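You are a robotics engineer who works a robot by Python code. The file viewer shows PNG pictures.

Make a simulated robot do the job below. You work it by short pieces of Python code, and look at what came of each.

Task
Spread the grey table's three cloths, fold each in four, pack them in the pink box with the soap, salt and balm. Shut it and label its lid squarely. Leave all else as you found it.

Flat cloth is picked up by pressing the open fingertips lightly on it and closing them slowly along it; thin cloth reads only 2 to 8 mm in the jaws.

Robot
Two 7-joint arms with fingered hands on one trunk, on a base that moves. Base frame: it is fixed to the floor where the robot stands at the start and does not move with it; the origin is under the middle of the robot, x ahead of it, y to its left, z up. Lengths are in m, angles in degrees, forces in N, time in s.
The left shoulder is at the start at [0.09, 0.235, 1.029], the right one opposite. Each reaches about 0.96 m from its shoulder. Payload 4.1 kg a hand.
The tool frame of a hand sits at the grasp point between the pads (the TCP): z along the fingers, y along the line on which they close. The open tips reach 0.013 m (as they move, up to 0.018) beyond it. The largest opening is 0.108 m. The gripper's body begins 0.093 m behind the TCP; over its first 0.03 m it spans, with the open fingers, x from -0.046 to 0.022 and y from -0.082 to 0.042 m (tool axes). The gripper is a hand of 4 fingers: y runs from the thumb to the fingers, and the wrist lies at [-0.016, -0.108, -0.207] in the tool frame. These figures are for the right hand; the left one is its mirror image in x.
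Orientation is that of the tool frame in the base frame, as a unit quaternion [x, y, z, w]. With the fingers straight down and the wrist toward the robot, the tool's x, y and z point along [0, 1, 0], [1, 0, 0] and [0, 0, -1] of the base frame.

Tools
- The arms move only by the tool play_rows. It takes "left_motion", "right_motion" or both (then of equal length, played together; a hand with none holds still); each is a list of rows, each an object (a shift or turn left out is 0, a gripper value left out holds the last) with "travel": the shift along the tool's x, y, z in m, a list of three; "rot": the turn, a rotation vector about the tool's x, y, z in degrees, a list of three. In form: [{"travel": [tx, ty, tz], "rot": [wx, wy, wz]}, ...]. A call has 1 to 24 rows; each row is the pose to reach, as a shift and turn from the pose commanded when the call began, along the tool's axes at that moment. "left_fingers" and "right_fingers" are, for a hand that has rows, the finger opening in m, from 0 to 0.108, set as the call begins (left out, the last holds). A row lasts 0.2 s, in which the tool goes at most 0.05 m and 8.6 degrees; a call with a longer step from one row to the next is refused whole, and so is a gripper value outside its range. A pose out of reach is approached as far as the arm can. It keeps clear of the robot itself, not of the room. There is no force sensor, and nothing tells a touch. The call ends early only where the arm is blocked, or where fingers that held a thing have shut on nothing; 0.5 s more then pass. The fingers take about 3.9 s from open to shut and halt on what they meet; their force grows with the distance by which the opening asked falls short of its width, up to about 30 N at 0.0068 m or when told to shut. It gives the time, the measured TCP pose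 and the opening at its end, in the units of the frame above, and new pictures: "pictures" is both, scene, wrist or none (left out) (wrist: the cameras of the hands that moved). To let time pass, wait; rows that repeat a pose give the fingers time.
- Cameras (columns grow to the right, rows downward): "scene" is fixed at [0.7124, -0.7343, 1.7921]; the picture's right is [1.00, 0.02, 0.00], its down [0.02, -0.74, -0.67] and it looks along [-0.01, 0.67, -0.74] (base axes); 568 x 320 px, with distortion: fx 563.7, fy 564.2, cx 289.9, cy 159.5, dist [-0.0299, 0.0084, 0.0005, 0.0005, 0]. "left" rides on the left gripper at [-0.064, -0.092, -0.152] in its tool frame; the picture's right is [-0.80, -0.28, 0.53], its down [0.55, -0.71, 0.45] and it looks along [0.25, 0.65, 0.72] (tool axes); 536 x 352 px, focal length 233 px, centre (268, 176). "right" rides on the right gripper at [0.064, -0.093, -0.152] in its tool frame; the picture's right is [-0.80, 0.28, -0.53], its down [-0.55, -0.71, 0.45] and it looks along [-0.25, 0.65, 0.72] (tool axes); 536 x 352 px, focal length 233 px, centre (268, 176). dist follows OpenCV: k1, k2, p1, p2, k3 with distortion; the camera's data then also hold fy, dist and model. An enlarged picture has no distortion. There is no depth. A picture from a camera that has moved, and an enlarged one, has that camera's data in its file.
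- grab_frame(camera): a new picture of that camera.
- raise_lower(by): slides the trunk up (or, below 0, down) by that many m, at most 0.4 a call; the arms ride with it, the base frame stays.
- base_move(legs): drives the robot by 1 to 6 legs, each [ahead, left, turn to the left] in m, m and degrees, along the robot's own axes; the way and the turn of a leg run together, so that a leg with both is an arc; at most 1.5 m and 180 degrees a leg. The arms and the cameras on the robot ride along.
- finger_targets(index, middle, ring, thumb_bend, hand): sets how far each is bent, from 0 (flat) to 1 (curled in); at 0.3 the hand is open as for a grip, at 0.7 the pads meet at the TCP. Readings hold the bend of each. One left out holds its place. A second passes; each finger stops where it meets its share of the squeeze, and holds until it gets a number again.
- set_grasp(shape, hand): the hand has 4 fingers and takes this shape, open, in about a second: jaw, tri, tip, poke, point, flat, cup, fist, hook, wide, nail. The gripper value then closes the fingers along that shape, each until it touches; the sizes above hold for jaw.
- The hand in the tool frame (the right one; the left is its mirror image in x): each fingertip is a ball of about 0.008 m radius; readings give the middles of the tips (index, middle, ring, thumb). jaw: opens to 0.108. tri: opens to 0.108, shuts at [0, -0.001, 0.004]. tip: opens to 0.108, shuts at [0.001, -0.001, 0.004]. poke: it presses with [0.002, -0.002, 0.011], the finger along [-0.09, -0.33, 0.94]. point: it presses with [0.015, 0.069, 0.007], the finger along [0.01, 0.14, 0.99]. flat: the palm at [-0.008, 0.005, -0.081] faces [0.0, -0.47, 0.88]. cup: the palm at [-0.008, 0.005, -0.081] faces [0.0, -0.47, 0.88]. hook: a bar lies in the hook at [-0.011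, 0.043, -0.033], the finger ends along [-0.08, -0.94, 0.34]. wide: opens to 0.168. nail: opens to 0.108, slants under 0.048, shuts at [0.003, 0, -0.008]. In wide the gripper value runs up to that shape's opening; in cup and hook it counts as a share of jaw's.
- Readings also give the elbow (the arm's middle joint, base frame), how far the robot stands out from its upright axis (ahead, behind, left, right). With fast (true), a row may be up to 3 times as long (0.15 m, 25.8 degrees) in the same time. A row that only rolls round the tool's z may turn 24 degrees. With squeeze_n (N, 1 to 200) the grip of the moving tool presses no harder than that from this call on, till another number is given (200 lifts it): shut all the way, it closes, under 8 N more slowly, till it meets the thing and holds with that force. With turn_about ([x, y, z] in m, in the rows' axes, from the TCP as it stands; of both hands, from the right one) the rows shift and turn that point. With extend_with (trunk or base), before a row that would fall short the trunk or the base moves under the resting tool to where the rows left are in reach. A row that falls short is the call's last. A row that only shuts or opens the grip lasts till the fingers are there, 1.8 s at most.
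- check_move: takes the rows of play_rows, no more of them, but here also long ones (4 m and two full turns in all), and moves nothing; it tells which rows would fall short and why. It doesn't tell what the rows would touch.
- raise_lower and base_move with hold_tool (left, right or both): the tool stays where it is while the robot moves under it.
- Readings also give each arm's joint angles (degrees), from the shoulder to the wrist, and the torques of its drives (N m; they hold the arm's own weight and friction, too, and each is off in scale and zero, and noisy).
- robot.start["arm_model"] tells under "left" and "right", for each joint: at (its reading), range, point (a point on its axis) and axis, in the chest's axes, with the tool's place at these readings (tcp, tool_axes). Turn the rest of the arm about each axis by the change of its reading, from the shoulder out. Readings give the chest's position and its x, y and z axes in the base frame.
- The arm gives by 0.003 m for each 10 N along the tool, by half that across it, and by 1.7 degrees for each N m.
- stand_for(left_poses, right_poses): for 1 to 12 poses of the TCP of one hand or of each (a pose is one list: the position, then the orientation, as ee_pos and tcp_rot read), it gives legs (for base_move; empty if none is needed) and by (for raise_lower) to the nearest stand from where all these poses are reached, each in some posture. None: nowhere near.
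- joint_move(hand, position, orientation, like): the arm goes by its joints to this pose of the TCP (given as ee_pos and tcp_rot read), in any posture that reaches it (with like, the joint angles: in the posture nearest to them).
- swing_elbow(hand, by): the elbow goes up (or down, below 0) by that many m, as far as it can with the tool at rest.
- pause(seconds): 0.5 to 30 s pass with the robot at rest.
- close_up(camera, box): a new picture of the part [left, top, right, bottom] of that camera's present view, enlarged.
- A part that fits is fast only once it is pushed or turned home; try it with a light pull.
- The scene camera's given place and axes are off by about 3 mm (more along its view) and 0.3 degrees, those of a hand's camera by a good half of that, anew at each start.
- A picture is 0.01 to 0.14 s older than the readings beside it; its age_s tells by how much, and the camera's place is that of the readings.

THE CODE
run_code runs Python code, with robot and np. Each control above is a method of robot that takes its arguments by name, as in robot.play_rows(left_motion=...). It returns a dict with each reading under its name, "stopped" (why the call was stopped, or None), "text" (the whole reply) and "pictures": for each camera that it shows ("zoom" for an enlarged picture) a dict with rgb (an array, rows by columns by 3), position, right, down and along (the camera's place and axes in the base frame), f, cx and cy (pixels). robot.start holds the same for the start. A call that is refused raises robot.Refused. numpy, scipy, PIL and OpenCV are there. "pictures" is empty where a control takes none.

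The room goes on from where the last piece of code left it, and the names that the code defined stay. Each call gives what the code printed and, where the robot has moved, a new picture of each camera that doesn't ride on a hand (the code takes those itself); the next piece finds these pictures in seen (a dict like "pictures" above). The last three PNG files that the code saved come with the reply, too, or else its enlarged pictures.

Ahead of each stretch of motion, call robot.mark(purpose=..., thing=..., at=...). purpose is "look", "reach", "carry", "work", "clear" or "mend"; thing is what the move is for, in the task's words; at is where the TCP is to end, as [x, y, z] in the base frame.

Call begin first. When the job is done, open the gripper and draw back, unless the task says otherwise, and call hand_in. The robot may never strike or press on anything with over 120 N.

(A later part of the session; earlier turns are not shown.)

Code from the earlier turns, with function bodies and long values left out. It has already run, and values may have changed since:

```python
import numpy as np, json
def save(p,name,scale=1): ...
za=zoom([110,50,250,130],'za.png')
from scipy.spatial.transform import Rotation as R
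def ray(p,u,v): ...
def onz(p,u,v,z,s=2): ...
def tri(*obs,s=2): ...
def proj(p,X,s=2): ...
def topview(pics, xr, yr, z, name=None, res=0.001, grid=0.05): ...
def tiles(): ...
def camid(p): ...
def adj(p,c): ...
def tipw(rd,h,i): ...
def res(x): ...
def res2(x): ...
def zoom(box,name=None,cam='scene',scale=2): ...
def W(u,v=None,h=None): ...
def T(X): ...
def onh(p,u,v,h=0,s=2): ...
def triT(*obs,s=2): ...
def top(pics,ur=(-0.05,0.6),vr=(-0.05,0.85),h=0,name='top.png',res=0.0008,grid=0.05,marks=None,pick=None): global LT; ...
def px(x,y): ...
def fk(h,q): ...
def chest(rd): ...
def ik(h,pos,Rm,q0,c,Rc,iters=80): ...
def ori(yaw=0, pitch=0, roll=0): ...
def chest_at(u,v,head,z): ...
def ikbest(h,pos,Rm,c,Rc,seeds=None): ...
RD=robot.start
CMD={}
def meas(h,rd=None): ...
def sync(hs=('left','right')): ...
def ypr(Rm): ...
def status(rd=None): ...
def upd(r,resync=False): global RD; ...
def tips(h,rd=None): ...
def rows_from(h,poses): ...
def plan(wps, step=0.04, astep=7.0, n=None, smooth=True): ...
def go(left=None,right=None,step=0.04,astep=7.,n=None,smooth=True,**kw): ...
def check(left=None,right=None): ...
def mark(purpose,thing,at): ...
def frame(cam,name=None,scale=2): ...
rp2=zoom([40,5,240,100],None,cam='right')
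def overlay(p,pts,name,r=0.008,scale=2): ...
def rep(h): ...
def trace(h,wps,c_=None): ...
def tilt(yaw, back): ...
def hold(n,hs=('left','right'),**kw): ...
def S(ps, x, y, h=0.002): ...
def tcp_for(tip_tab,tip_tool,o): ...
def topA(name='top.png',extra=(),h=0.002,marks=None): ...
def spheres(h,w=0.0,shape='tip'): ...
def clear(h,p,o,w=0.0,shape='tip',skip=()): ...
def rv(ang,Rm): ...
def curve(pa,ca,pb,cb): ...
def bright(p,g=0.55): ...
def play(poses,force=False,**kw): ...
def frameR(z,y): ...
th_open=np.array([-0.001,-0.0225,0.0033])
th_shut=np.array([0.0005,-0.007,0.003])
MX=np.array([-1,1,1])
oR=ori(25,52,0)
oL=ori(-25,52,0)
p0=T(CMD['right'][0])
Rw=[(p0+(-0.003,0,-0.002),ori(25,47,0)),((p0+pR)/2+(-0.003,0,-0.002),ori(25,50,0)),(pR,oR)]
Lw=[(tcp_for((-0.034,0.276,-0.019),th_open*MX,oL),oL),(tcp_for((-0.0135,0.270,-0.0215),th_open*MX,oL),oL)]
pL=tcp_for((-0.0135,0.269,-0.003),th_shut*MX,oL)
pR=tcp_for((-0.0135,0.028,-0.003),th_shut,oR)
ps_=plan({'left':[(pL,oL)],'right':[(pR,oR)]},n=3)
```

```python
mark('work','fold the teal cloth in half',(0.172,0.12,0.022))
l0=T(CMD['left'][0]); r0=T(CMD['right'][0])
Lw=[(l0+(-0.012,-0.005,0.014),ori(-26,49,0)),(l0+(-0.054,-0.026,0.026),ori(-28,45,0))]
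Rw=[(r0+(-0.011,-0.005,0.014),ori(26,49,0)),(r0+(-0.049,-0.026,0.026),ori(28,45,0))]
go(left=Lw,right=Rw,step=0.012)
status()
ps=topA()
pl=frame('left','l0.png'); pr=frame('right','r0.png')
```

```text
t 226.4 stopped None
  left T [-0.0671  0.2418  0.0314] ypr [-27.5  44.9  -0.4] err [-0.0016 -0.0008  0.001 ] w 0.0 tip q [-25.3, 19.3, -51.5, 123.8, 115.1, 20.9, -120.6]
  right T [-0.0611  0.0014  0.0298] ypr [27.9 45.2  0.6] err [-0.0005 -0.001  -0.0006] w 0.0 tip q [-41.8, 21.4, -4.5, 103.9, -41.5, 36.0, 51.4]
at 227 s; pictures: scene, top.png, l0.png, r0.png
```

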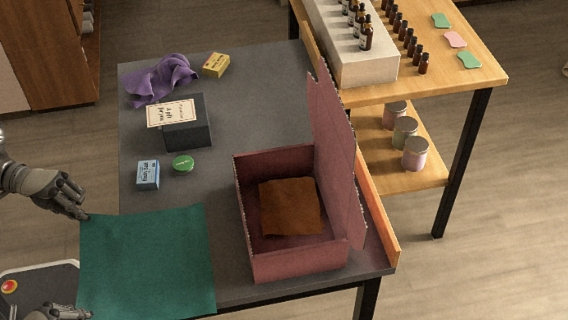

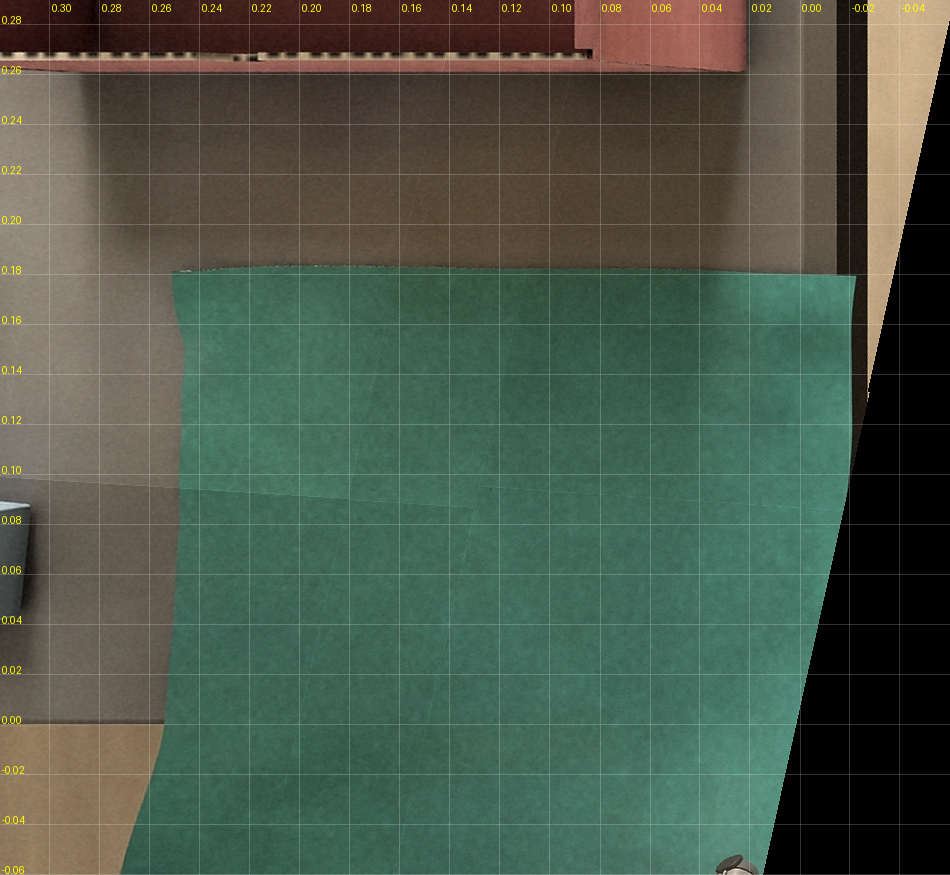

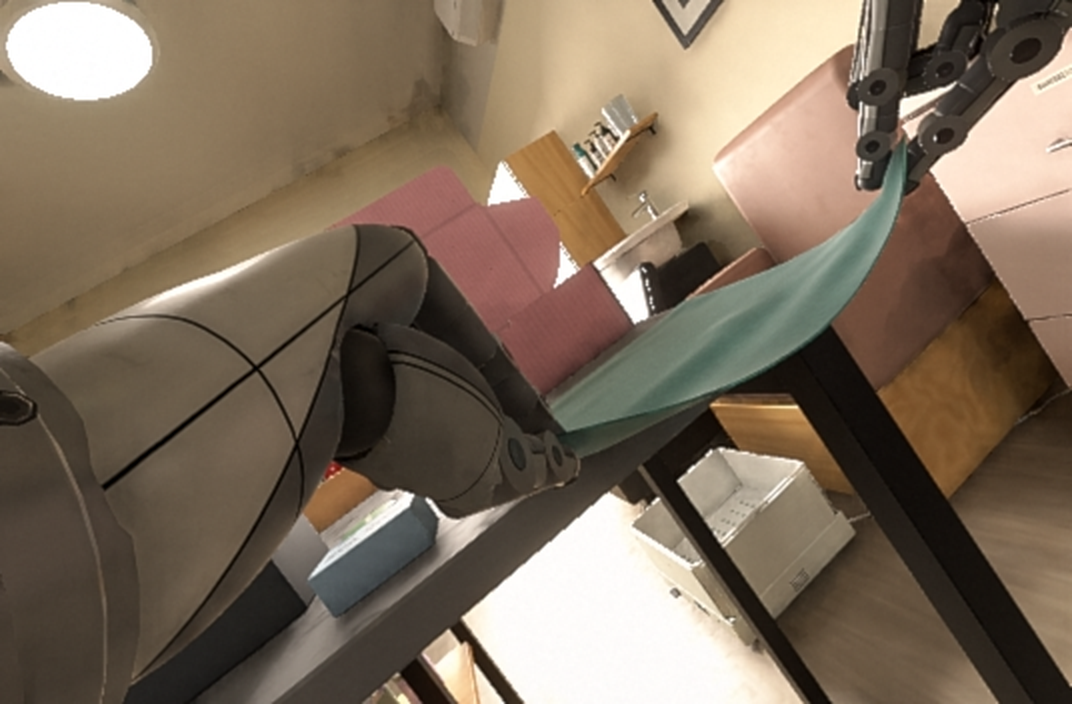

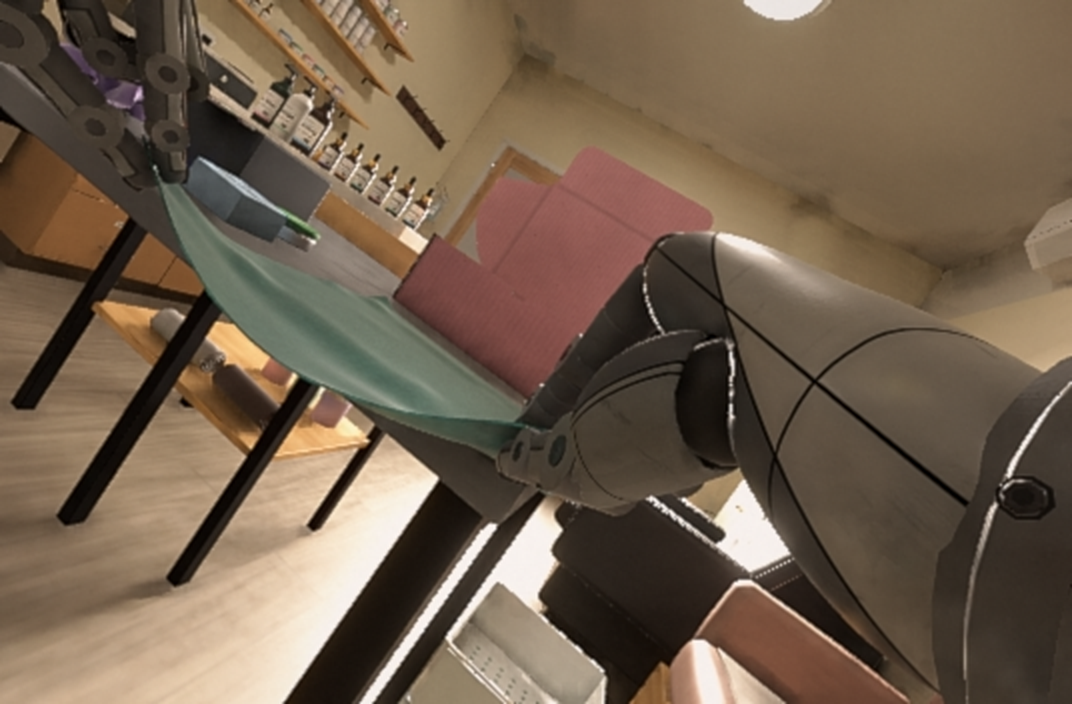

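```python
def fold1_wps(far_l,far_r,vl,vr):
    l0=T(CMD['left'][0]); r0=T(CMD['right'][0])
    arc=[(-0.02,0.075),(0.05,0.10),(0.12,0.07),(0.158,0.035),(0.173,0.022)]; ang=[20,42,62,74,78]; fr=[0.15,0.45,0.8,1,1]
    Lw=[];Rw=[]
    for (u,h),a,f in zip(arc,ang,fr):
        Lw.append((np.array([u+(far_l-0.181)*f,l0[1]+(vl-l0[1])*f,h]),rv(a,ori(-28,45,0))))
        Rw.append((np.array([u+(far_r-0.181)*f,r0[1]+(vr-r0[1])*f,h]),rv(a,ori(28,45,0))))
    return Lw,Rw
Lw,Rw=fold1_wps(0.181,0.179,0.2355,-0.005)
for (p,o),(p2,o2) in zip(Lw,Rw):
    print(np.round(p,3),clear('left',p,o),np.round(p2,3),clear('right',p2,o2))
trace('left',Lw); trace('right',Rw); check(Lw,Rw)
print(robot.start['arm_model']['left'])
```

```text
[-0.02   0.242  0.075] [(0.078, 'table', 5), (0.09, 'salt', 0)] [-0.02   0.001  0.075] [(0.078, 'table', 5), (0.258, 'boxF', 16)]
[0.05  0.239 0.1  ] [(0.084, 'salt', 4), (0.1, 'table', 5)] [ 0.049 -0.001  0.1  ] [(0.101, 'table', 5), (0.177, 'boxF', 2)]
[0.12  0.237 0.07 ] [(0.066, 'table', 1), (0.07, 'salt', 5)] [ 0.118 -0.004  0.07 ] [(0.066, 'table', 1), (0.093, 'boxF', 2)]
[0.158 0.236 0.035] [(0.016, 'boxF', 10), (0.016, 'boxL', 10)] [ 0.156 -0.005  0.035] [(0.026, 'table', 1), (0.039, 'boxF', 3)]
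[0.173 0.236 0.022] [(-0.009, 'boxF', 10), (-0.009, 'boxL', 10)] [ 0.171 -0.005  0.022] [(0.011, 'table', 1), (0.027, 'boxF', 3)]
   left [-0.02    0.2416  0.075 ] err 0.000 marg 9 [  24.   32.  -77.  133.  154.   71. -105.] elbow [-0.14  0.7   0.21]
   left [0.05   0.2394 0.1   ] err 0.341 marg 1 [ 45.  36. -67. 131. 163.  74. -99.] elbow [-0.03  0.7   0.31]
   left [0.12   0.2369 0.07  ] err 0.651 marg 1 [ 58.  41. -65. 125. 163.  70. -96.] elbow [0.02 0.7  0.39]
   left [0.158  0.2355 0.035 ] err 0.761 marg 1 [ 79.  40. -84. 115. 163.  55. -83.] elbow [0.07 0.66 0.5 ]
   left [0.173  0.2355 0.022 ] err 0.000 marg 13 [  92.   14. -133.   86.  122.   -2.   56.] elbow [0.09 0.49 0.52]
   right [-0.0203  0.0013  0.075 ] err 0.000 marg 25 [-33.  55. -22. 119. -43.   2.  85.] elbow [-0.46 -0.24  0.32]
   right [ 0.0491 -0.0009  0.1   ] err 0.000 marg 19 [ 12.  84. -64. 124.  -7. -14.  92.] elbow [-0.25 -0.32  0.45]
   right [ 0.1184 -0.0035  0.07  ] err 0.000 marg 28 [ 56.  77. -99. 115.  63. -16.  52.] elbow [-0.11 -0.28  0.49]
   right [ 0.156 -0.005  0.035] err 0.000 marg 46 [ 47.  66. -78.  97.  96. -39.  23.] elbow [-0.08 -0.25  0.43]
   right [ 0.171 -0.005  0.022] err 0.000 marg 55 [ 41.  59. -64.  89.  95. -52.  20.] elbow [-0.09 -0.23  0.38]
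left hand would fall short: row 2, 3, 4, 5 (row 2: joint 5 at its end (1 is at the shoulder); short by 0.059 m and 18.0 degrees; another posture of the arm reaches the last pose; with extend_with the robot looks for a place from which the rows are in reach)
left fingertips at the last pose, as now bent (base frame): [[0.486, 0.011, 0.819], [0.511, 0.052, 0.867], [0.511, 0.072, 0.865], [0.476, 0.013, 0.823]]
right fingertips at the last pose, as now bent (base frame): [[0.543, -0.212, 0.813], [0.581, -0.24, 0.866], [0.59, -0.258, 0.865], [0.535, -0.219, 0.822]]
{'at': [69.19, 58.43, -45.64, 129.05, 61.12, -99.41, 75.96], 'range': [[-66.0, 170.0], [-23.0, 147.0], [-147.0, 147.0], [2.0, 144.0], [-164.0, 164.0], [-115.0, 115.0], [-172.0, 172.0]], 'point': [[0.0657, 0.1658, 0.0006], [0.0859, 0.2353, 0.014], [0.1667, 0.3167, 0.0074], [0.3768, 0.4859, 0.0017], [0.4173, 0.3892, 0.0356], [0.488, 0.1902, 0.136], [0.5214, 0.1902, 0.0923]], 'axis': [[0.0013, -0.9554, -0.2953], [0.3514, -0.2761, 0.8946], [-0.7031, -0.7088, 0.0575], [0.1809, -0.2565, -0.9495], [-0.091, 0.9569, -0.2758], [-0.7701, -0.2433, -0.5897], [-0.608, 0.0001, 0.794]], 'slides': [False, False, False, False, False, False, False], 'tcp': [0.5978, 0.174, -0.0701], 'tool_axes': [[-0.0005, 1.0, -0.0005], [1.0, 0.0005, 0.0077], [0.0077, -0.0005, -1.0]]}
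at 227 s; pictures: scene
```

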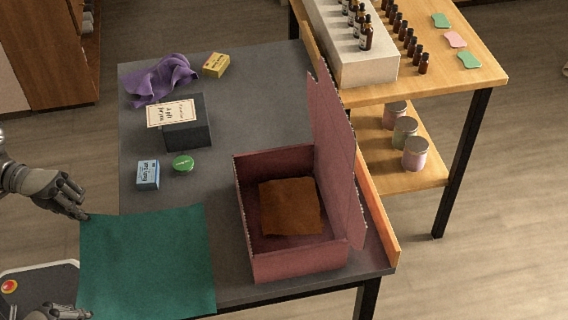

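```python
def jtrace(h,poses,sub=1,pr=True):
    q=np.array(RD[h+'_joint angles']); cc,Rcc=chest(RD); out=[]
    for p,o in poses:
        q,e,m,P=ik(h,p,o,q,cc,Rcc,iters=25); out.append((q.copy(),e,m))
    if pr:
        for q,e,m in out[::sub]: print('   ',q.round(0),'%.3f'%e)
    return out
def chk(poses):
    N=len(next(iter(poses.values()))); ix=np.unique(np.linspace(0,N-1,min(N,24)).round().astype(int))
    return robot.check_move(**{h+'_motion':rows_from(h,[poses[h][i] for i in ix]) for h in poses})['text'].split('\n')[0][:150]
l0=T(CMD['left'][0])
for y1,a1,y2,a2 in [(-55,0,-55,20),(-60,0,-60,20),(-65,5,-65,25),(-50,-5,-55,15),(-45,0,-50,15)]:
    Lw=[((-0.05,l0[1],0.052),rv(a1,ori(y1,45,0))),((-0.02,0.241,0.075),rv(a2,ori(y2,45,0))),((0.05,0.239,0.10),rv(40,ori(-48,45,0))),((0.12,0.237,0.07),rv(56,ori(-36,45,0))),((0.158,0.236,0.035),rv(63,ori(-30,45,0))),((0.173,0.2355,0.022),rv(65,ori(-28,45,0)))]
    ps_=plan({'left':Lw},step=0.02,astep=6)
    o_=jtrace('left',ps_['left'],pr=False)
    print(y1,a1,y2,a2,len(ps_['left']),chk(ps_),'maxerr %.3f'%max(e for q,e,m in o_),'maxdq',np.abs(np.diff([q for q,e,m in o_],axis=0)).max().round(0),o_[-1][0].round(0))
for a in (55,60,65,70): print(a,clear('left',(0.173,0.2355,0.022),rv(a,ori(-28,45,0))))
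```

```text
-55 0 -55 20 19 every row is in reach maxerr 0.002 maxdq 13.0 [ 101.    3. -146.   91.  153.   19.   35.]
-60 0 -60 20 20 every row is in reach maxerr 0.002 maxdq 12.0 [ 101.    3. -146.   91.  153.   19.   35.]
-65 5 -65 25 21 every row is in reach maxerr 0.002 maxdq 11.0 [ 101.    3. -146.   91.  153.   19.   35.]
-50 -5 -55 15 19 every row is in reach maxerr 0.002 maxdq 13.0 [ 101.    3. -146.   91.  153.   19.   35.]
-45 0 -50 15 18 every row is in reach maxerr 0.002 maxdq 14.0 [ 101.    3. -146.   91.  153.   19.   35.]
55 [(0.02, 'table', 1), (0.021, 'boxF', 9)]
60 [(0.015, 'boxF', 9), (0.015, 'boxL', 9)]
65 [(0.01, 'boxF', 9), (0.01, 'boxL', 9)]
70 [(0.004, 'boxF', 10), (0.004, 'boxL', 10)]
at 227 s; pictures: scene
```

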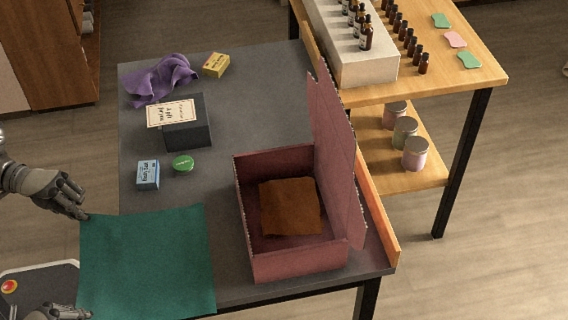

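```python
l0=T(CMD['left'][0]); r0=T(CMD['right'][0])
Lw=[((-0.05,l0[1],0.052),rv(0,ori(-55,45,0))),((-0.02,0.241,0.075),rv(20,ori(-55,45,0))),((0.05,0.239,0.10),rv(40,ori(-48,45,0))),((0.12,0.237,0.07),rv(56,ori(-36,45,0))),((0.158,0.236,0.035),rv(62,ori(-30,45,0))),((0.172,0.2355,0.021),rv(64,ori(-28,45,0)))]
Rw=[((-0.047,r0[1],0.052),rv(8,ori(28,45,0))),((-0.02,0.001,0.075),rv(20,ori(28,45,0))),((0.049,-0.001,0.10),rv(40,ori(28,45,0))),((0.118,-0.004,0.07),rv(58,ori(28,45,0))),((0.156,-0.005,0.035),rv(68,ori(28,45,0))),((0.170,-0.005,0.020),rv(72,ori(28,45,0)))]
print([clear('left',p,o) for p,o in Lw[-2:]],[clear('right',p,o) for p,o in Rw[-2:]])
go(left=Lw,right=Rw,step=[.02,.025,.025,.025,.018,.01],astep=7)
status()
ps=topA()
pl=frame('left','l0.png'); pr=frame('right','r0.png')
```

```text
[[(0.028, 'boxF', 9), (0.028, 'boxL', 9)], [(0.012, 'boxF', 9), (0.012, 'boxL', 9)]] [[(0.028, 'table', 1), (0.044, 'boxF', 3)], [(0.011, 'table', 1), (0.031, 'boxF', 3)]]
t 231.6 stopped None
  left T [0.1711 0.2356 0.0211] ypr [-20.2 -14.6 -25.8] err [-0.0009  0.0001  0.0001] w 0.0 tip q [101.3, 5.4, -142.3, 92.4, 163.8, 18.3, 21.0]
  right T [ 0.1708 -0.005   0.0193] ypr [ 21.2 -22.   28.8] err [ 0.0008 -0.     -0.0007] w 0.0 tip q [80.1, 56.8, -143.3, 91.1, 36.7, 16.6, 99.3]
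at 232 s; pictures: scene, top.png, l0.png, r0.png
```

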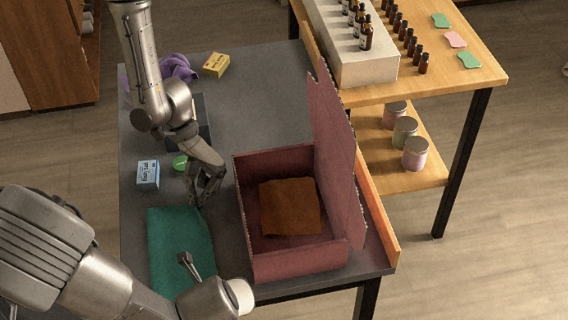

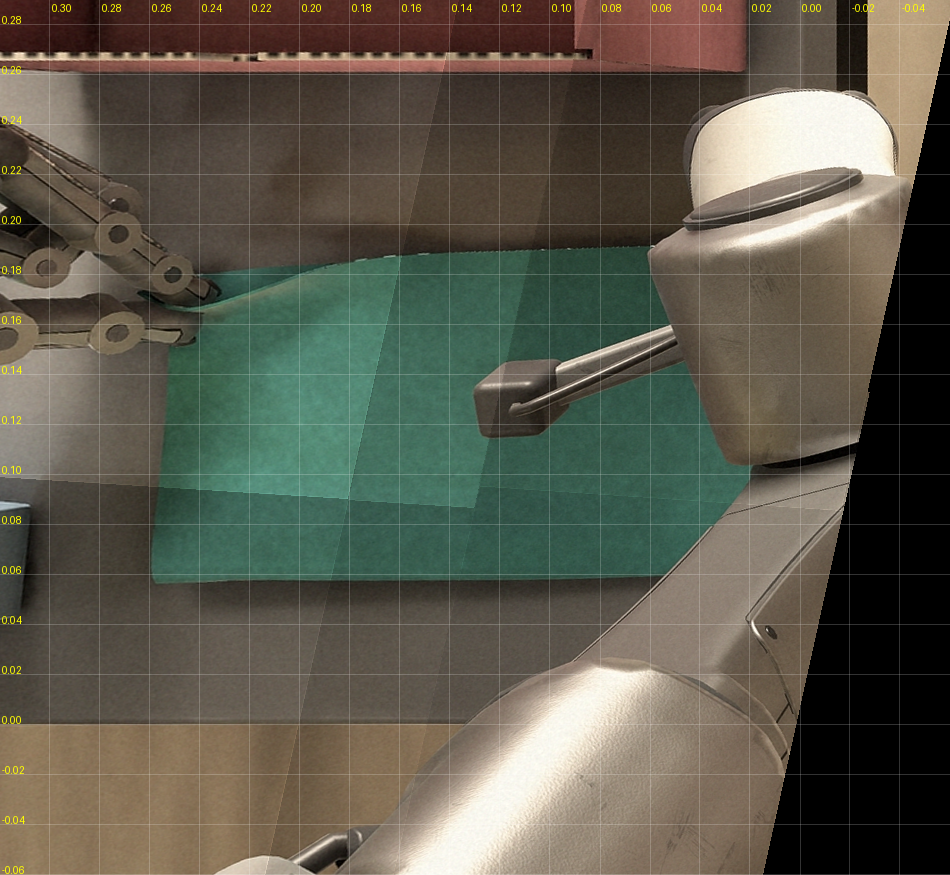

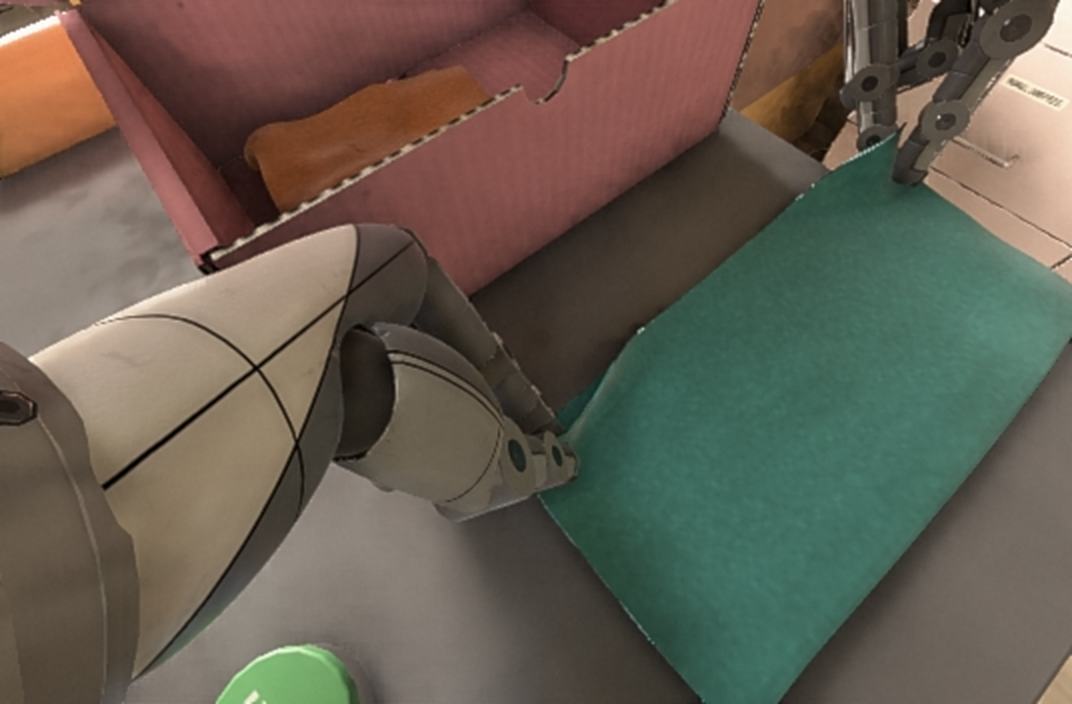

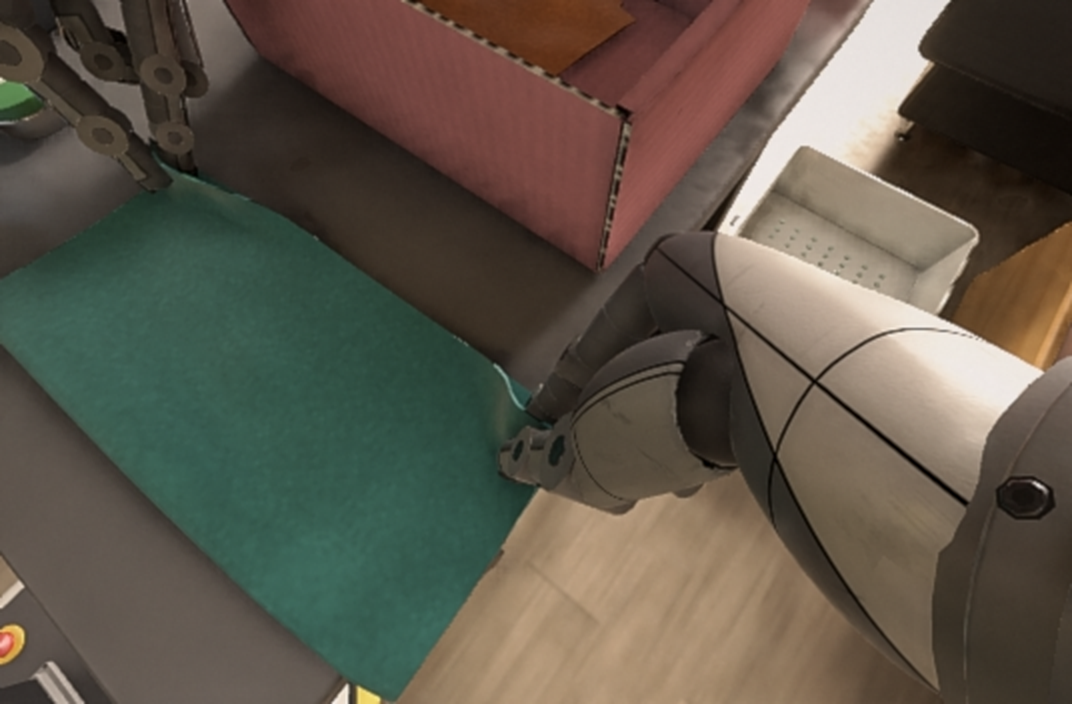

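```python
l0=T(CMD['left'][0]); r0=T(CMD['right'][0]); oLf=CMD['left'][1]; oRf=CMD['right'][1]
oE=ori(90,52,0)
thj_open=np.array([-0.001,-0.0225,0.0033])
pE=tcp_for((0.125,-0.062,-0.008),thj_open,oE)
Lw=[(l0+(0.004,0.006,0.022),rv(58,ori(-28,45,0))),((0.17,0.26,0.09),rv(48,ori(-28,45,0))),((0.13,0.40,0.20),ori(-30,0,0)),((0.10,0.56,0.22),ori(-30,0,0))]
Rw=[(r0+(0.004,-0.008,0.02),rv(70,ori(28,45,0))),((0.172,-0.04,0.07),ori(35,-8,18)),((0.15,-0.07,0.06),ori(65,25,5)),(pE,oE)]
for (p,o),(p2,o2) in zip(Lw,Rw):
    print(np.round(p,3),clear('left',p,o,0.016),np.round(p2,3),clear('right',p2,o2,0.03,'jaw'))
ps_=plan({'left':Lw,'right':Rw},step=[.012,.03,.045,.045],astep=8)
print(len(ps_['left']),chk({'left':ps_['left']}),chk({'right':ps_['right']}))
_=jtrace('left',ps_['left'],2); print(); _=jtrace('right',ps_['right'],2)
```

```text
[0.176 0.242 0.043] [(0.017, 'boxF', 9), (0.017, 'boxL', 9)] [ 0.174 -0.013  0.04 ] [(0.019, 'table', 15), (0.034, 'boxF', 2)]
[0.17 0.26 0.09] [(0.048, 'boxF', 16), (0.048, 'boxL', 16)] [ 0.172 -0.04   0.07 ] [(0.051, 'boxF', 2), (0.051, 'boxR', 2)]
[0.13 0.4  0.2 ] [(0.11, 'disp', 4), (0.16, 'balm', 0)] [ 0.15 -0.07  0.06] [(0.075, 'table', 15), (0.101, 'boxF', 18)]
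[0.1  0.56 0.22] [(0.13, 'disp', 0), (0.221, 'table', 1)] [ 0.124 -0.051  0.012] [(0.034, 'table', 15), (0.115, 'boxF', 16)]
15 left hand would fall short: row 4, 5, 6, 7, 8, 9, 10, 11, 12, 13, 14, 15 (row 4: joint 3, 5 at its end (1 is at the shoulder); short by 0.018 m and 4. every row is in reach
    [ 104.    2. -146.   95.  161.   24.   27.] 0.004
    [ 109.    1. -146.  101.  163.   33.   24.] 0.045
    [ 114.    0. -146.  110.  163.   44.   21.] 0.092
    [ 122.    1. -146.  119.  163.   44.   18.] 0.126
    [ 129.    6. -146.  128.  163.   45.   10.] 0.151
    [ 130.   15. -146.  136.  163.   46.   -4.] 0.180
    [ 128.   35. -146.  139.  163.   41.  -22.] 0.188
    [ 128.   56. -146.  140.  163.   31.  -43.] 0.235

    [  76.   61. -136.   88.   15.   17.  117.] 0.000
    [  71.   67. -124.   87.   -9.   19.  127.] 0.000
    [  63.   73. -109.   88.  -24.   21.  121.] 0.000
    [ 43.  75. -86.  87. -21.  27.  98.] 0.000
    [ 29.  73. -70.  82. -16.  38.  77.] 0.000
    [ 23.  68. -62.  74. -13.  52.  60.] 0.000
    [ 24.  59. -64.  56. -10.  75.  50.] 0.000
    [ 32.  43. -83.  26.   3. 104.  36.] 0.000
at 232 s; pictures: scene
```

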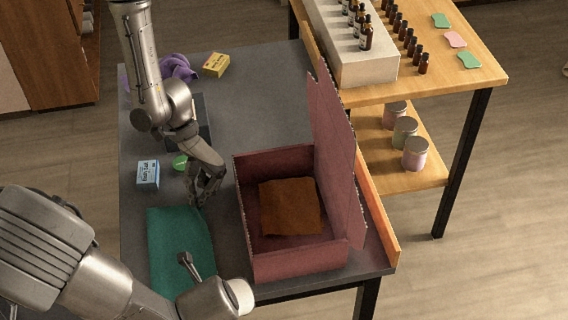

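```python
def jpath(h,q1,q0=None,n=10,w=0.03,shape='tip',skip=()):
    q0=np.array(RD[h+'_joint angles']) if q0 is None else q0; cc,Rcc=chest(RD)
    for t in np.linspace(0,1,n+1):
        p,Rr,P,A=fk(h,q0+(q1-q0)*t); X=T(cc+Rcc@p); Rm=Rcc@Rr
        print('   %.1f'%t,X.round(3),ypr(Rm).round(0),clear(h,X,Rm,w,shape,skip),'elbow',T(cc+Rcc@P[3]).round(2))
for a,yw in [(64,-28),(68,-28),(70,-20),(66,-35)]:
    Lw=[(l0+(0.003,0.004,0.02),rv(62,ori(-28,45,0))),((0.168,0.245,0.065),rv((a+62)/2,ori((yw-28)/2,45,0))),((0.16,0.25,0.115),rv(a,ori(yw,45,0)))]
    ps_=plan({'left':Lw},step=0.02); o_=jtrace('left',ps_['left'],pr=False)
    print(a,yw,chk(ps_),o_[-1][0].round(0),[clear('left',p,o,0.016)[0] for p,o in Lw])
cc,Rcc=chest(RD)
q1,e,m,P=ik('left',W(np.array((0.10,0.56,0.22))),ori(-30,0,0),np.array([30,60,-50,120,60,-70,40.]),cc,Rcc); print(q1.round(0),e,m)
jpath('left',q1,o_[-1][0])
```

```text
64 -28 every row is in reach [ 116.    7. -146.  107.  153.   23.   39.] [(0.012, 'boxF', 9), (0.028, 'boxF', 9), (0.057, 'boxF', 16)]
68 -28 every row is in reach [ 114.    9. -145.  106.  146.   19.   45.] [(0.012, 'boxF', 9), (0.025, 'boxF', 9), (0.054, 'boxF', 16)]
70 -20 every row is in reach [ 119.    3. -146.  104.  148.   13.   53.] [(0.012, 'boxF', 9), (0.027, 'boxF', 9), (0.054, 'boxF', 2)]
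66 -35 every row is in reach [ 109.   17. -140.  106.  145.   20.   35.] [(0.012, 'boxF', 9), (0.024, 'boxF', 9), (0.052, 'boxF', 16)]
[ 25.  80. -46. 143.  41. -55.  47.] 0.0010116930575409977 1.0
   0.0 [0.16  0.25  0.115] [-25. -14. -33.] [(0.052, 'boxF', 16), (0.052, 'boxL', 16)] elbow [0.09 0.47 0.63]
   0.1 [0.085 0.226 0.107] [-34. -20. -43.] [(0.089, 'salt', 18), (0.09, 'boxF', 9)] elbow [0.1  0.53 0.59]
   0.2 [0.032 0.211 0.121] [-44. -21. -52.] [(0.099, 'salt', 18), (0.104, 'table', 16)] elbow [0.1  0.58 0.54]
   0.3 [0.004 0.21  0.143] [-50. -18. -57.] [(0.116, 'salt', 18), (0.122, 'table', 16)] elbow [0.08 0.63 0.51]
   0.4 [-0.004  0.222  0.162] [-53. -13. -58.] [(0.129, 'salt', 18), (0.136, 'disp', 12)] elbow [0.06 0.68 0.47]
   0.5 [0.004 0.248 0.175] [-53.  -8. -55.] [(0.137, 'salt', 18), (0.144, 'disp', 12)] elbow [0.03 0.73 0.44]
   0.6 [0.022 0.288 0.181] [-51.  -5. -48.] [(0.138, 'disp', 18), (0.142, 'salt', 0)] elbow [-0.01  0.78  0.42]
   0.7 [0.045 0.341 0.183] [-47.  -3. -39.] [(0.117, 'disp', 18), (0.138, 'salt', 0)] elbow [-0.06  0.82  0.41]
   0.8 [0.069 0.406 0.185] [-42.  -2. -28.] [(0.097, 'disp', 0), (0.141, 'salt', 0)] elbow [-0.11  0.85  0.42]
   0.9 [0.088 0.482 0.196] [-36.  -1. -15.] [(0.104, 'disp', 0), (0.174, 'salt', 0)] elbow [-0.15  0.88  0.43]
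   1.0 [0.1  0.56 0.22] [-30.  -0.   0.] [(0.129, 'disp', 0), (0.221, 'table', 1)] elbow [-0.2   0.9   0.45]
at 232 s; pictures: scene
```

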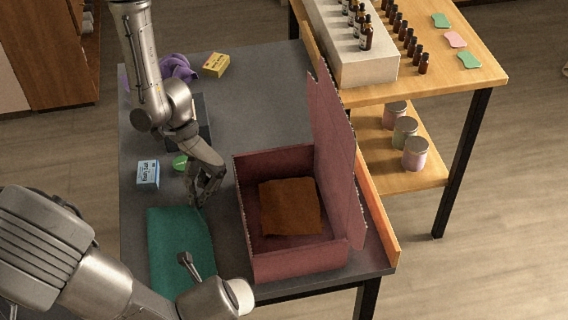

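```python
for n in ('rp2','rp3','za'):
    p=globals()[n]; save(p,n+'.png',2); print(n,T(p['position']).round(3),p['rgb'].shape)
```

```text
rp2 [0.083 0.231 0.372] (352, 536, 3)
rp3 [0.201 0.33  0.482] (352, 536, 3)
za [ 0.217 -0.546  0.991] (319, 568, 3)
at 232 s; pictures: rp2.png, rp3.png, za.png
```

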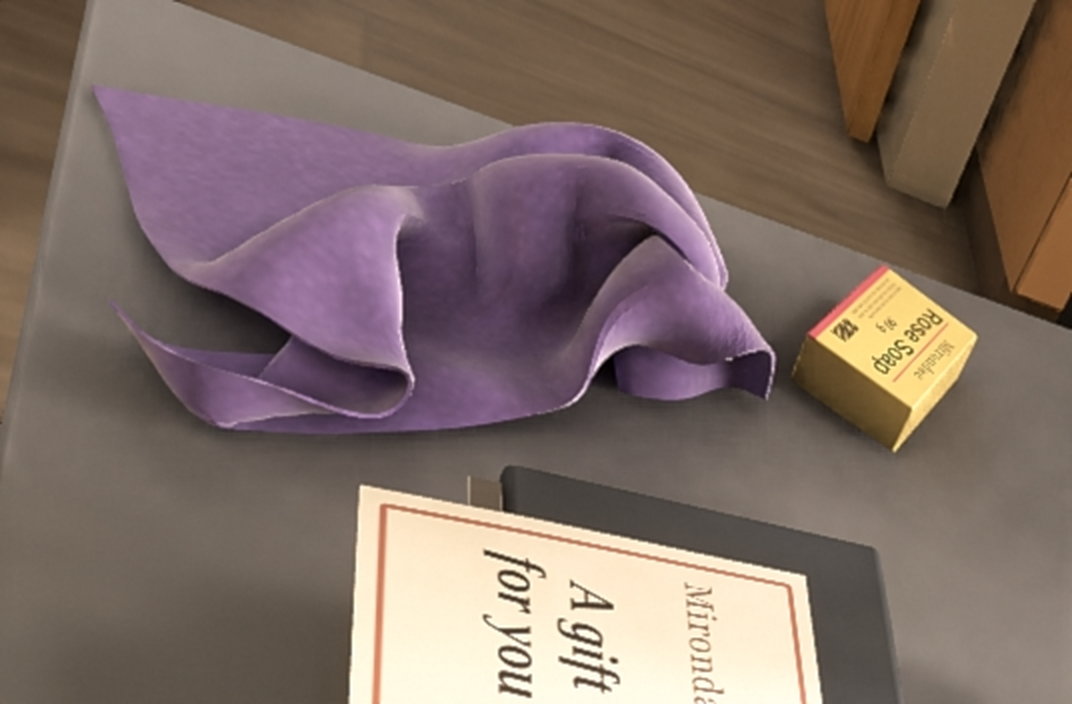

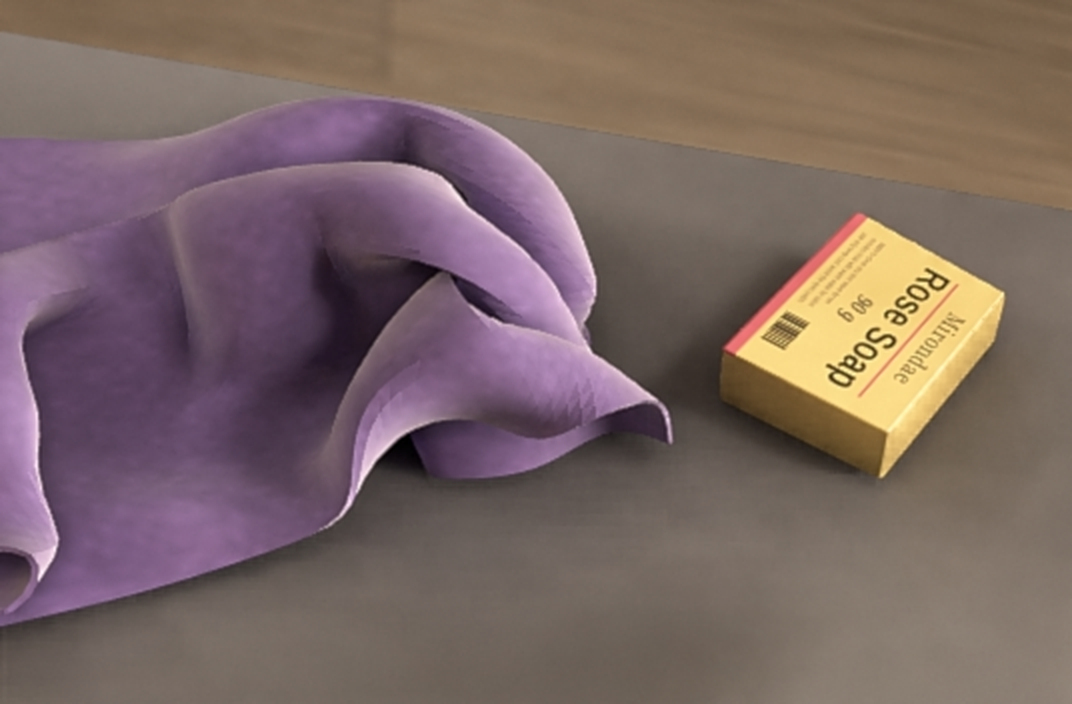

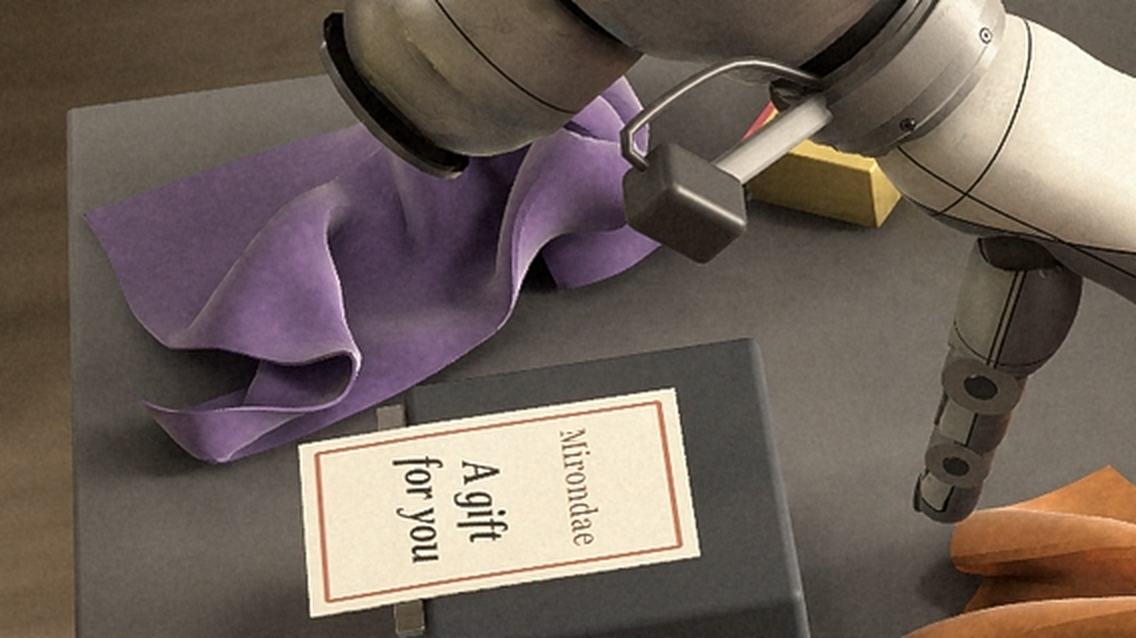

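```python
print(triT((rp2,113,303),(za,143,401))); print(onh(rp2,93,87,0.002),onh(za,83,216,0.002),triT((rp2,93,87),(za,83,216)))
pW=np.array((-0.02,0.73,0.11)); oW=ori(-10,30,0)
for q0 in ([0,50,-40,120,50,-50,20],[-20,30,-20,110,20,-40,0],[-10,60,-30,130,30,-30,40]):
    q1,e,m,P=ik('left',W(pW),oW,np.array(q0,float),cc,Rcc); print(q1.round(0),round(e,4),m)
q1,e,m,P=ik('left',W(pW),oW,np.array([0,50,-40,120,50,-50,20.]),cc,Rcc)
jpath('left',q1,o_[-1][0])
```

```text
(array([ 0.0198,  0.6425, -0.0063]), [0.0021, 0.0021])
[0.0059 0.7293 0.002 ] [0.0051 0.7354 0.002 ] (array([-0.0163,  0.8687, -0.1012]), [0.0006, 0.0006])
[-45.  47.  -2. 124.  -5.  -4.  44.] 0.0 19.968805824489067
[-45.  46.  -1. 128.  12.  -8.  26.] 0.0 16.492043025039735
[-45.  48.  -2. 122. -14.  -3.  53.] 0.0 20.683308853262204
   0.0 [0.16  0.25  0.115] [-25. -14. -33.] [(0.052, 'boxF', 16), (0.052, 'boxL', 16)] elbow [0.09 0.47 0.63]
   0.1 [0.05  0.17  0.093] [-39. -15. -51.] [(0.079, 'table', 16), (0.107, 'salt', 10)] elbow [0.1  0.52 0.53]
   0.2 [-0.015  0.11   0.122] [-47.  -8. -67.] [(0.097, 'table', 16), (0.103, 'disp', 13)] elbow [0.09 0.56 0.44]
   0.3 [-0.028  0.083  0.17 ] [-45.   3. -77.] [(0.104, 'salt', 13), (0.108, 'disp', 13)] elbow [0.05 0.61 0.36]
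   0.4 [0.    0.093 0.207] [-36.  13. -83.] [(0.095, 'disp', 13), (0.101, 'salt', 13)] elbow [-0.01  0.65  0.29]
   0.5 [0.048 0.143 0.218] [-24.  21. -84.] [(0.064, 'disp', 13), (0.092, 'salt', 13)] elbow [-0.09  0.69  0.23]
   0.6 [0.091 0.229 0.201] [-11.  27. -80.] [(0.051, 'disp', 13), (0.097, 'salt', 13)] elbow [-0.18  0.72  0.2 ]
   0.7 [0.111 0.342 0.164] [ -2.  31. -69.] [(0.058, 'disp', 12), (0.099, 'table', 13)] elbow [-0.28  0.75  0.2 ]
   0.8 [0.096 0.473 0.125] [  2.  34. -51.] [(0.026, 'disp', 4), (0.102, 'table', 5)] elbow [-0.37  0.77  0.22]
   0.9 [0.048 0.606 0.102] [ -2.  35. -27.] [(0.071, 'disp', 0), (0.082, 'table', 5)] elbow [-0.46  0.78  0.26]
   1.0 [-0.02  0.73  0.11] [-10.  30.   0.] [(0.108, 'table', 5), (0.205, 'disp', 1)] elbow [-0.54  0.79  0.33]
at 232 s; pictures: none, as the robot has not moved
```

```python
for pW,oW in [((0.08,0.69,0.19),ori(-15,-5,0)),((0.10,0.66,0.19),ori(-25,-10,0))]:
    pW=np.array(pW)
    q1,e,m,P=ik('left',W(pW),oW,np.array([20,60,-45,130,55,-60,30.]),cc,Rcc); print(q1.round(0),round(e,4),m)
    jpath('left',q1,o_[-1][0])
```

```text
[  2.  91. -30. 136.  44. -46.  49.] 0.0 7.823409154052513
   0.0 [0.16  0.25  0.115] [-25. -14. -33.] [(0.052, 'boxF', 16), (0.052, 'boxL', 16)] elbow [0.09 0.47 0.63]
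   0.1 [0.089 0.22  0.106] [-33. -20. -46.] [(0.087, 'boxF', 9), (0.087, 'boxL', 9)] elbow [0.1  0.54 0.57]
   0.2 [0.047 0.204 0.121] [-39. -19. -57.] [(0.097, 'salt', 18), (0.1, 'table', 16)] elbow [0.09 0.6  0.52]
   0.3 [0.034 0.209 0.142] [-42. -16. -63.] [(0.107, 'disp', 12), (0.109, 'salt', 18)] elbow [0.07 0.66 0.47]
   0.4 [0.04  0.235 0.157] [-42. -12. -65.] [(0.104, 'disp', 12), (0.111, 'salt', 16)] elbow [0.03 0.72 0.43]
   0.5 [0.056 0.281 0.162] [-38.  -8. -62.] [(0.101, 'disp', 10), (0.111, 'salt', 16)] elbow [-0.02  0.78  0.41]
   0.6 [0.073 0.347 0.158] [-34.  -6. -55.] [(0.073, 'disp', 18), (0.113, 'salt', 0)] elbow [-0.08  0.82  0.39]
   0.7 [0.085 0.427 0.151] [-28.  -5. -45.] [(0.059, 'disp', 0), (0.111, 'salt', 0)] elbow [-0.14  0.86  0.4 ]
   0.8 [0.089 0.517 0.149] [-23.  -5. -32.] [(0.056, 'disp', 0), (0.146, 'table', 1)] elbow [-0.19  0.89  0.42]
   0.9 [0.086 0.608 0.16 ] [-18.  -5. -17.] [(0.091, 'disp', 0), (0.158, 'table', 1)] elbow [-0.24  0.91  0.46]
   1.0 [0.08 0.69 0.19] [-15.  -5.   0.] [(0.174, 'disp', 0), (0.185, 'soap', 0)] elbow [-0.27  0.91  0.5 ]
[ 16.  84. -36. 134.  58. -56.  33.] 0.0 10.137751888181128
   0.0 [0.16  0.25  0.115] [-25. -14. -33.] [(0.052, 'boxF', 16), (0.052, 'boxL', 16)] elbow [0.09 0.47 0.63]
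   0.1 [0.091 0.222 0.107] [-33. -19. -44.] [(0.086, 'boxF', 9), (0.086, 'boxL', 9)] elbow [0.1  0.53 0.58]
   0.2 [0.048 0.206 0.121] [-41. -20. -53.] [(0.101, 'salt', 18), (0.104, 'table', 16)] elbow [0.1  0.59 0.54]
   0.3 [0.03  0.207 0.142] [-46. -16. -59.] [(0.115, 'salt', 18), (0.121, 'table', 16)] elbow [0.08 0.64 0.49]
   0.4 [0.031 0.226 0.159] [-48. -12. -60.] [(0.122, 'salt', 18), (0.124, 'disp', 12)] elbow [0.05 0.7  0.46]
   0.5 [0.046 0.263 0.168] [-47.  -8. -57.] [(0.123, 'salt', 16), (0.126, 'disp', 11)] elbow [0.01 0.75 0.43]
   0.6 [0.065 0.318 0.168] [-44.  -5. -51.] [(0.102, 'disp', 18), (0.123, 'salt', 0)] elbow [-0.03  0.8   0.41]
   0.7 [0.084 0.389 0.163] [-40.  -5. -41.] [(0.08, 'disp', 4), (0.118, 'salt', 0)] elbow [-0.09  0.84  0.41]
   0.8 [0.097 0.474 0.16 ] [-36.  -6. -30.] [(0.067, 'disp', 0), (0.138, 'balm', 0)] elbow [-0.14  0.87  0.42]
   0.9 [0.102 0.567 0.166] [-31.  -8. -16.] [(0.075, 'disp', 0), (0.163, 'table', 1)] elbow [-0.19  0.89  0.44]
   1.0 [0.1  0.66 0.19] [-25. -10.   0.] [(0.147, 'disp', 0), (0.173, 'soap', 0)] elbow [-0.23  0.91  0.47]
at 232 s; pictures: none, as the robot has not moved
```

```python
mark('clear','teal cloth, folded in half',(0.16,0.25,0.115))
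play(plan({'left':[(l0+(-0.003,0,-0.001),oLf)],'right':[(r0+(-0.007,0,-0.001),oRf)]},n=2))
hold(2,lf=0.016,rf=0.016)
Lw=[(l0+(0.002,0.004,0.02),rv(62,ori(-28,45,0))),((0.168,0.245,0.065),rv(64,ori(-31,45,0))),((0.16,0.25,0.115),rv(66,ori(-35,45,0)))]
Rw=[(r0+(0.002,-0.008,0.02),rv(70,ori(28,45,0))),((0.168,-0.04,0.07),ori(35,-8,18)),((0.14,-0.075,0.065),ori(62,20,5))]
go(left=Lw,right=Rw,step=[.012,.03,.04],astep=8)
upd(robot.set_grasp(shape='jaw',hand='right'))
mark('reach','teal cloth, right end',(0.118,-0.045,0.012))
oE=ori(90,50,0); pE=tcp_for((0.118,-0.056,-0.010),thj_open,oE)
go(right=[(pE,oE)],rf=0.031,step=0.015,astep=5)
mark('reach','purple cloth',(0.10,0.66,0.19))
pW=np.array((0.10,0.66,0.19)); oW=ori(-25,-10,0)
r=robot.joint_move(hand='left',position=W(pW).tolist(),orientation=R.from_matrix(oW).as_quat().tolist(),like=[16,84,-36,134,58,-56,33]); upd(r); sync(['left'])
status(); print(tips('right'))
ps=topA()
pl=frame('left','l0.png'); pr=frame('right','r0.png')
```

```text
t 243.9 stopped None
  left T [0.1002 0.6594 0.1898] ypr [-25.1 -10.   -0.3] err [0. 0. 0.] w 0.0185 tip q [15.8, 84.1, -35.2, 134.3, 57.3, -55.9, 33.6]
  right T [ 0.1177 -0.0432  0.0092] ypr [90.  50.1  0.2] err [ 0.0007  0.0009 -0.0002] w 0.0299 jaw q [38.6, 49.7, -107.0, 40.6, 20.9, 96.0, 27.5]
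[[ 0.1089 -0.0258  0.0244]
 [ 0.1275 -0.0237  0.025 ]
 [ 0.1451 -0.0271  0.0273]
 [ 0.1201 -0.0568 -0.0115]]
at 244 s; pictures: scene, top.png, l0.png, r0.png
```

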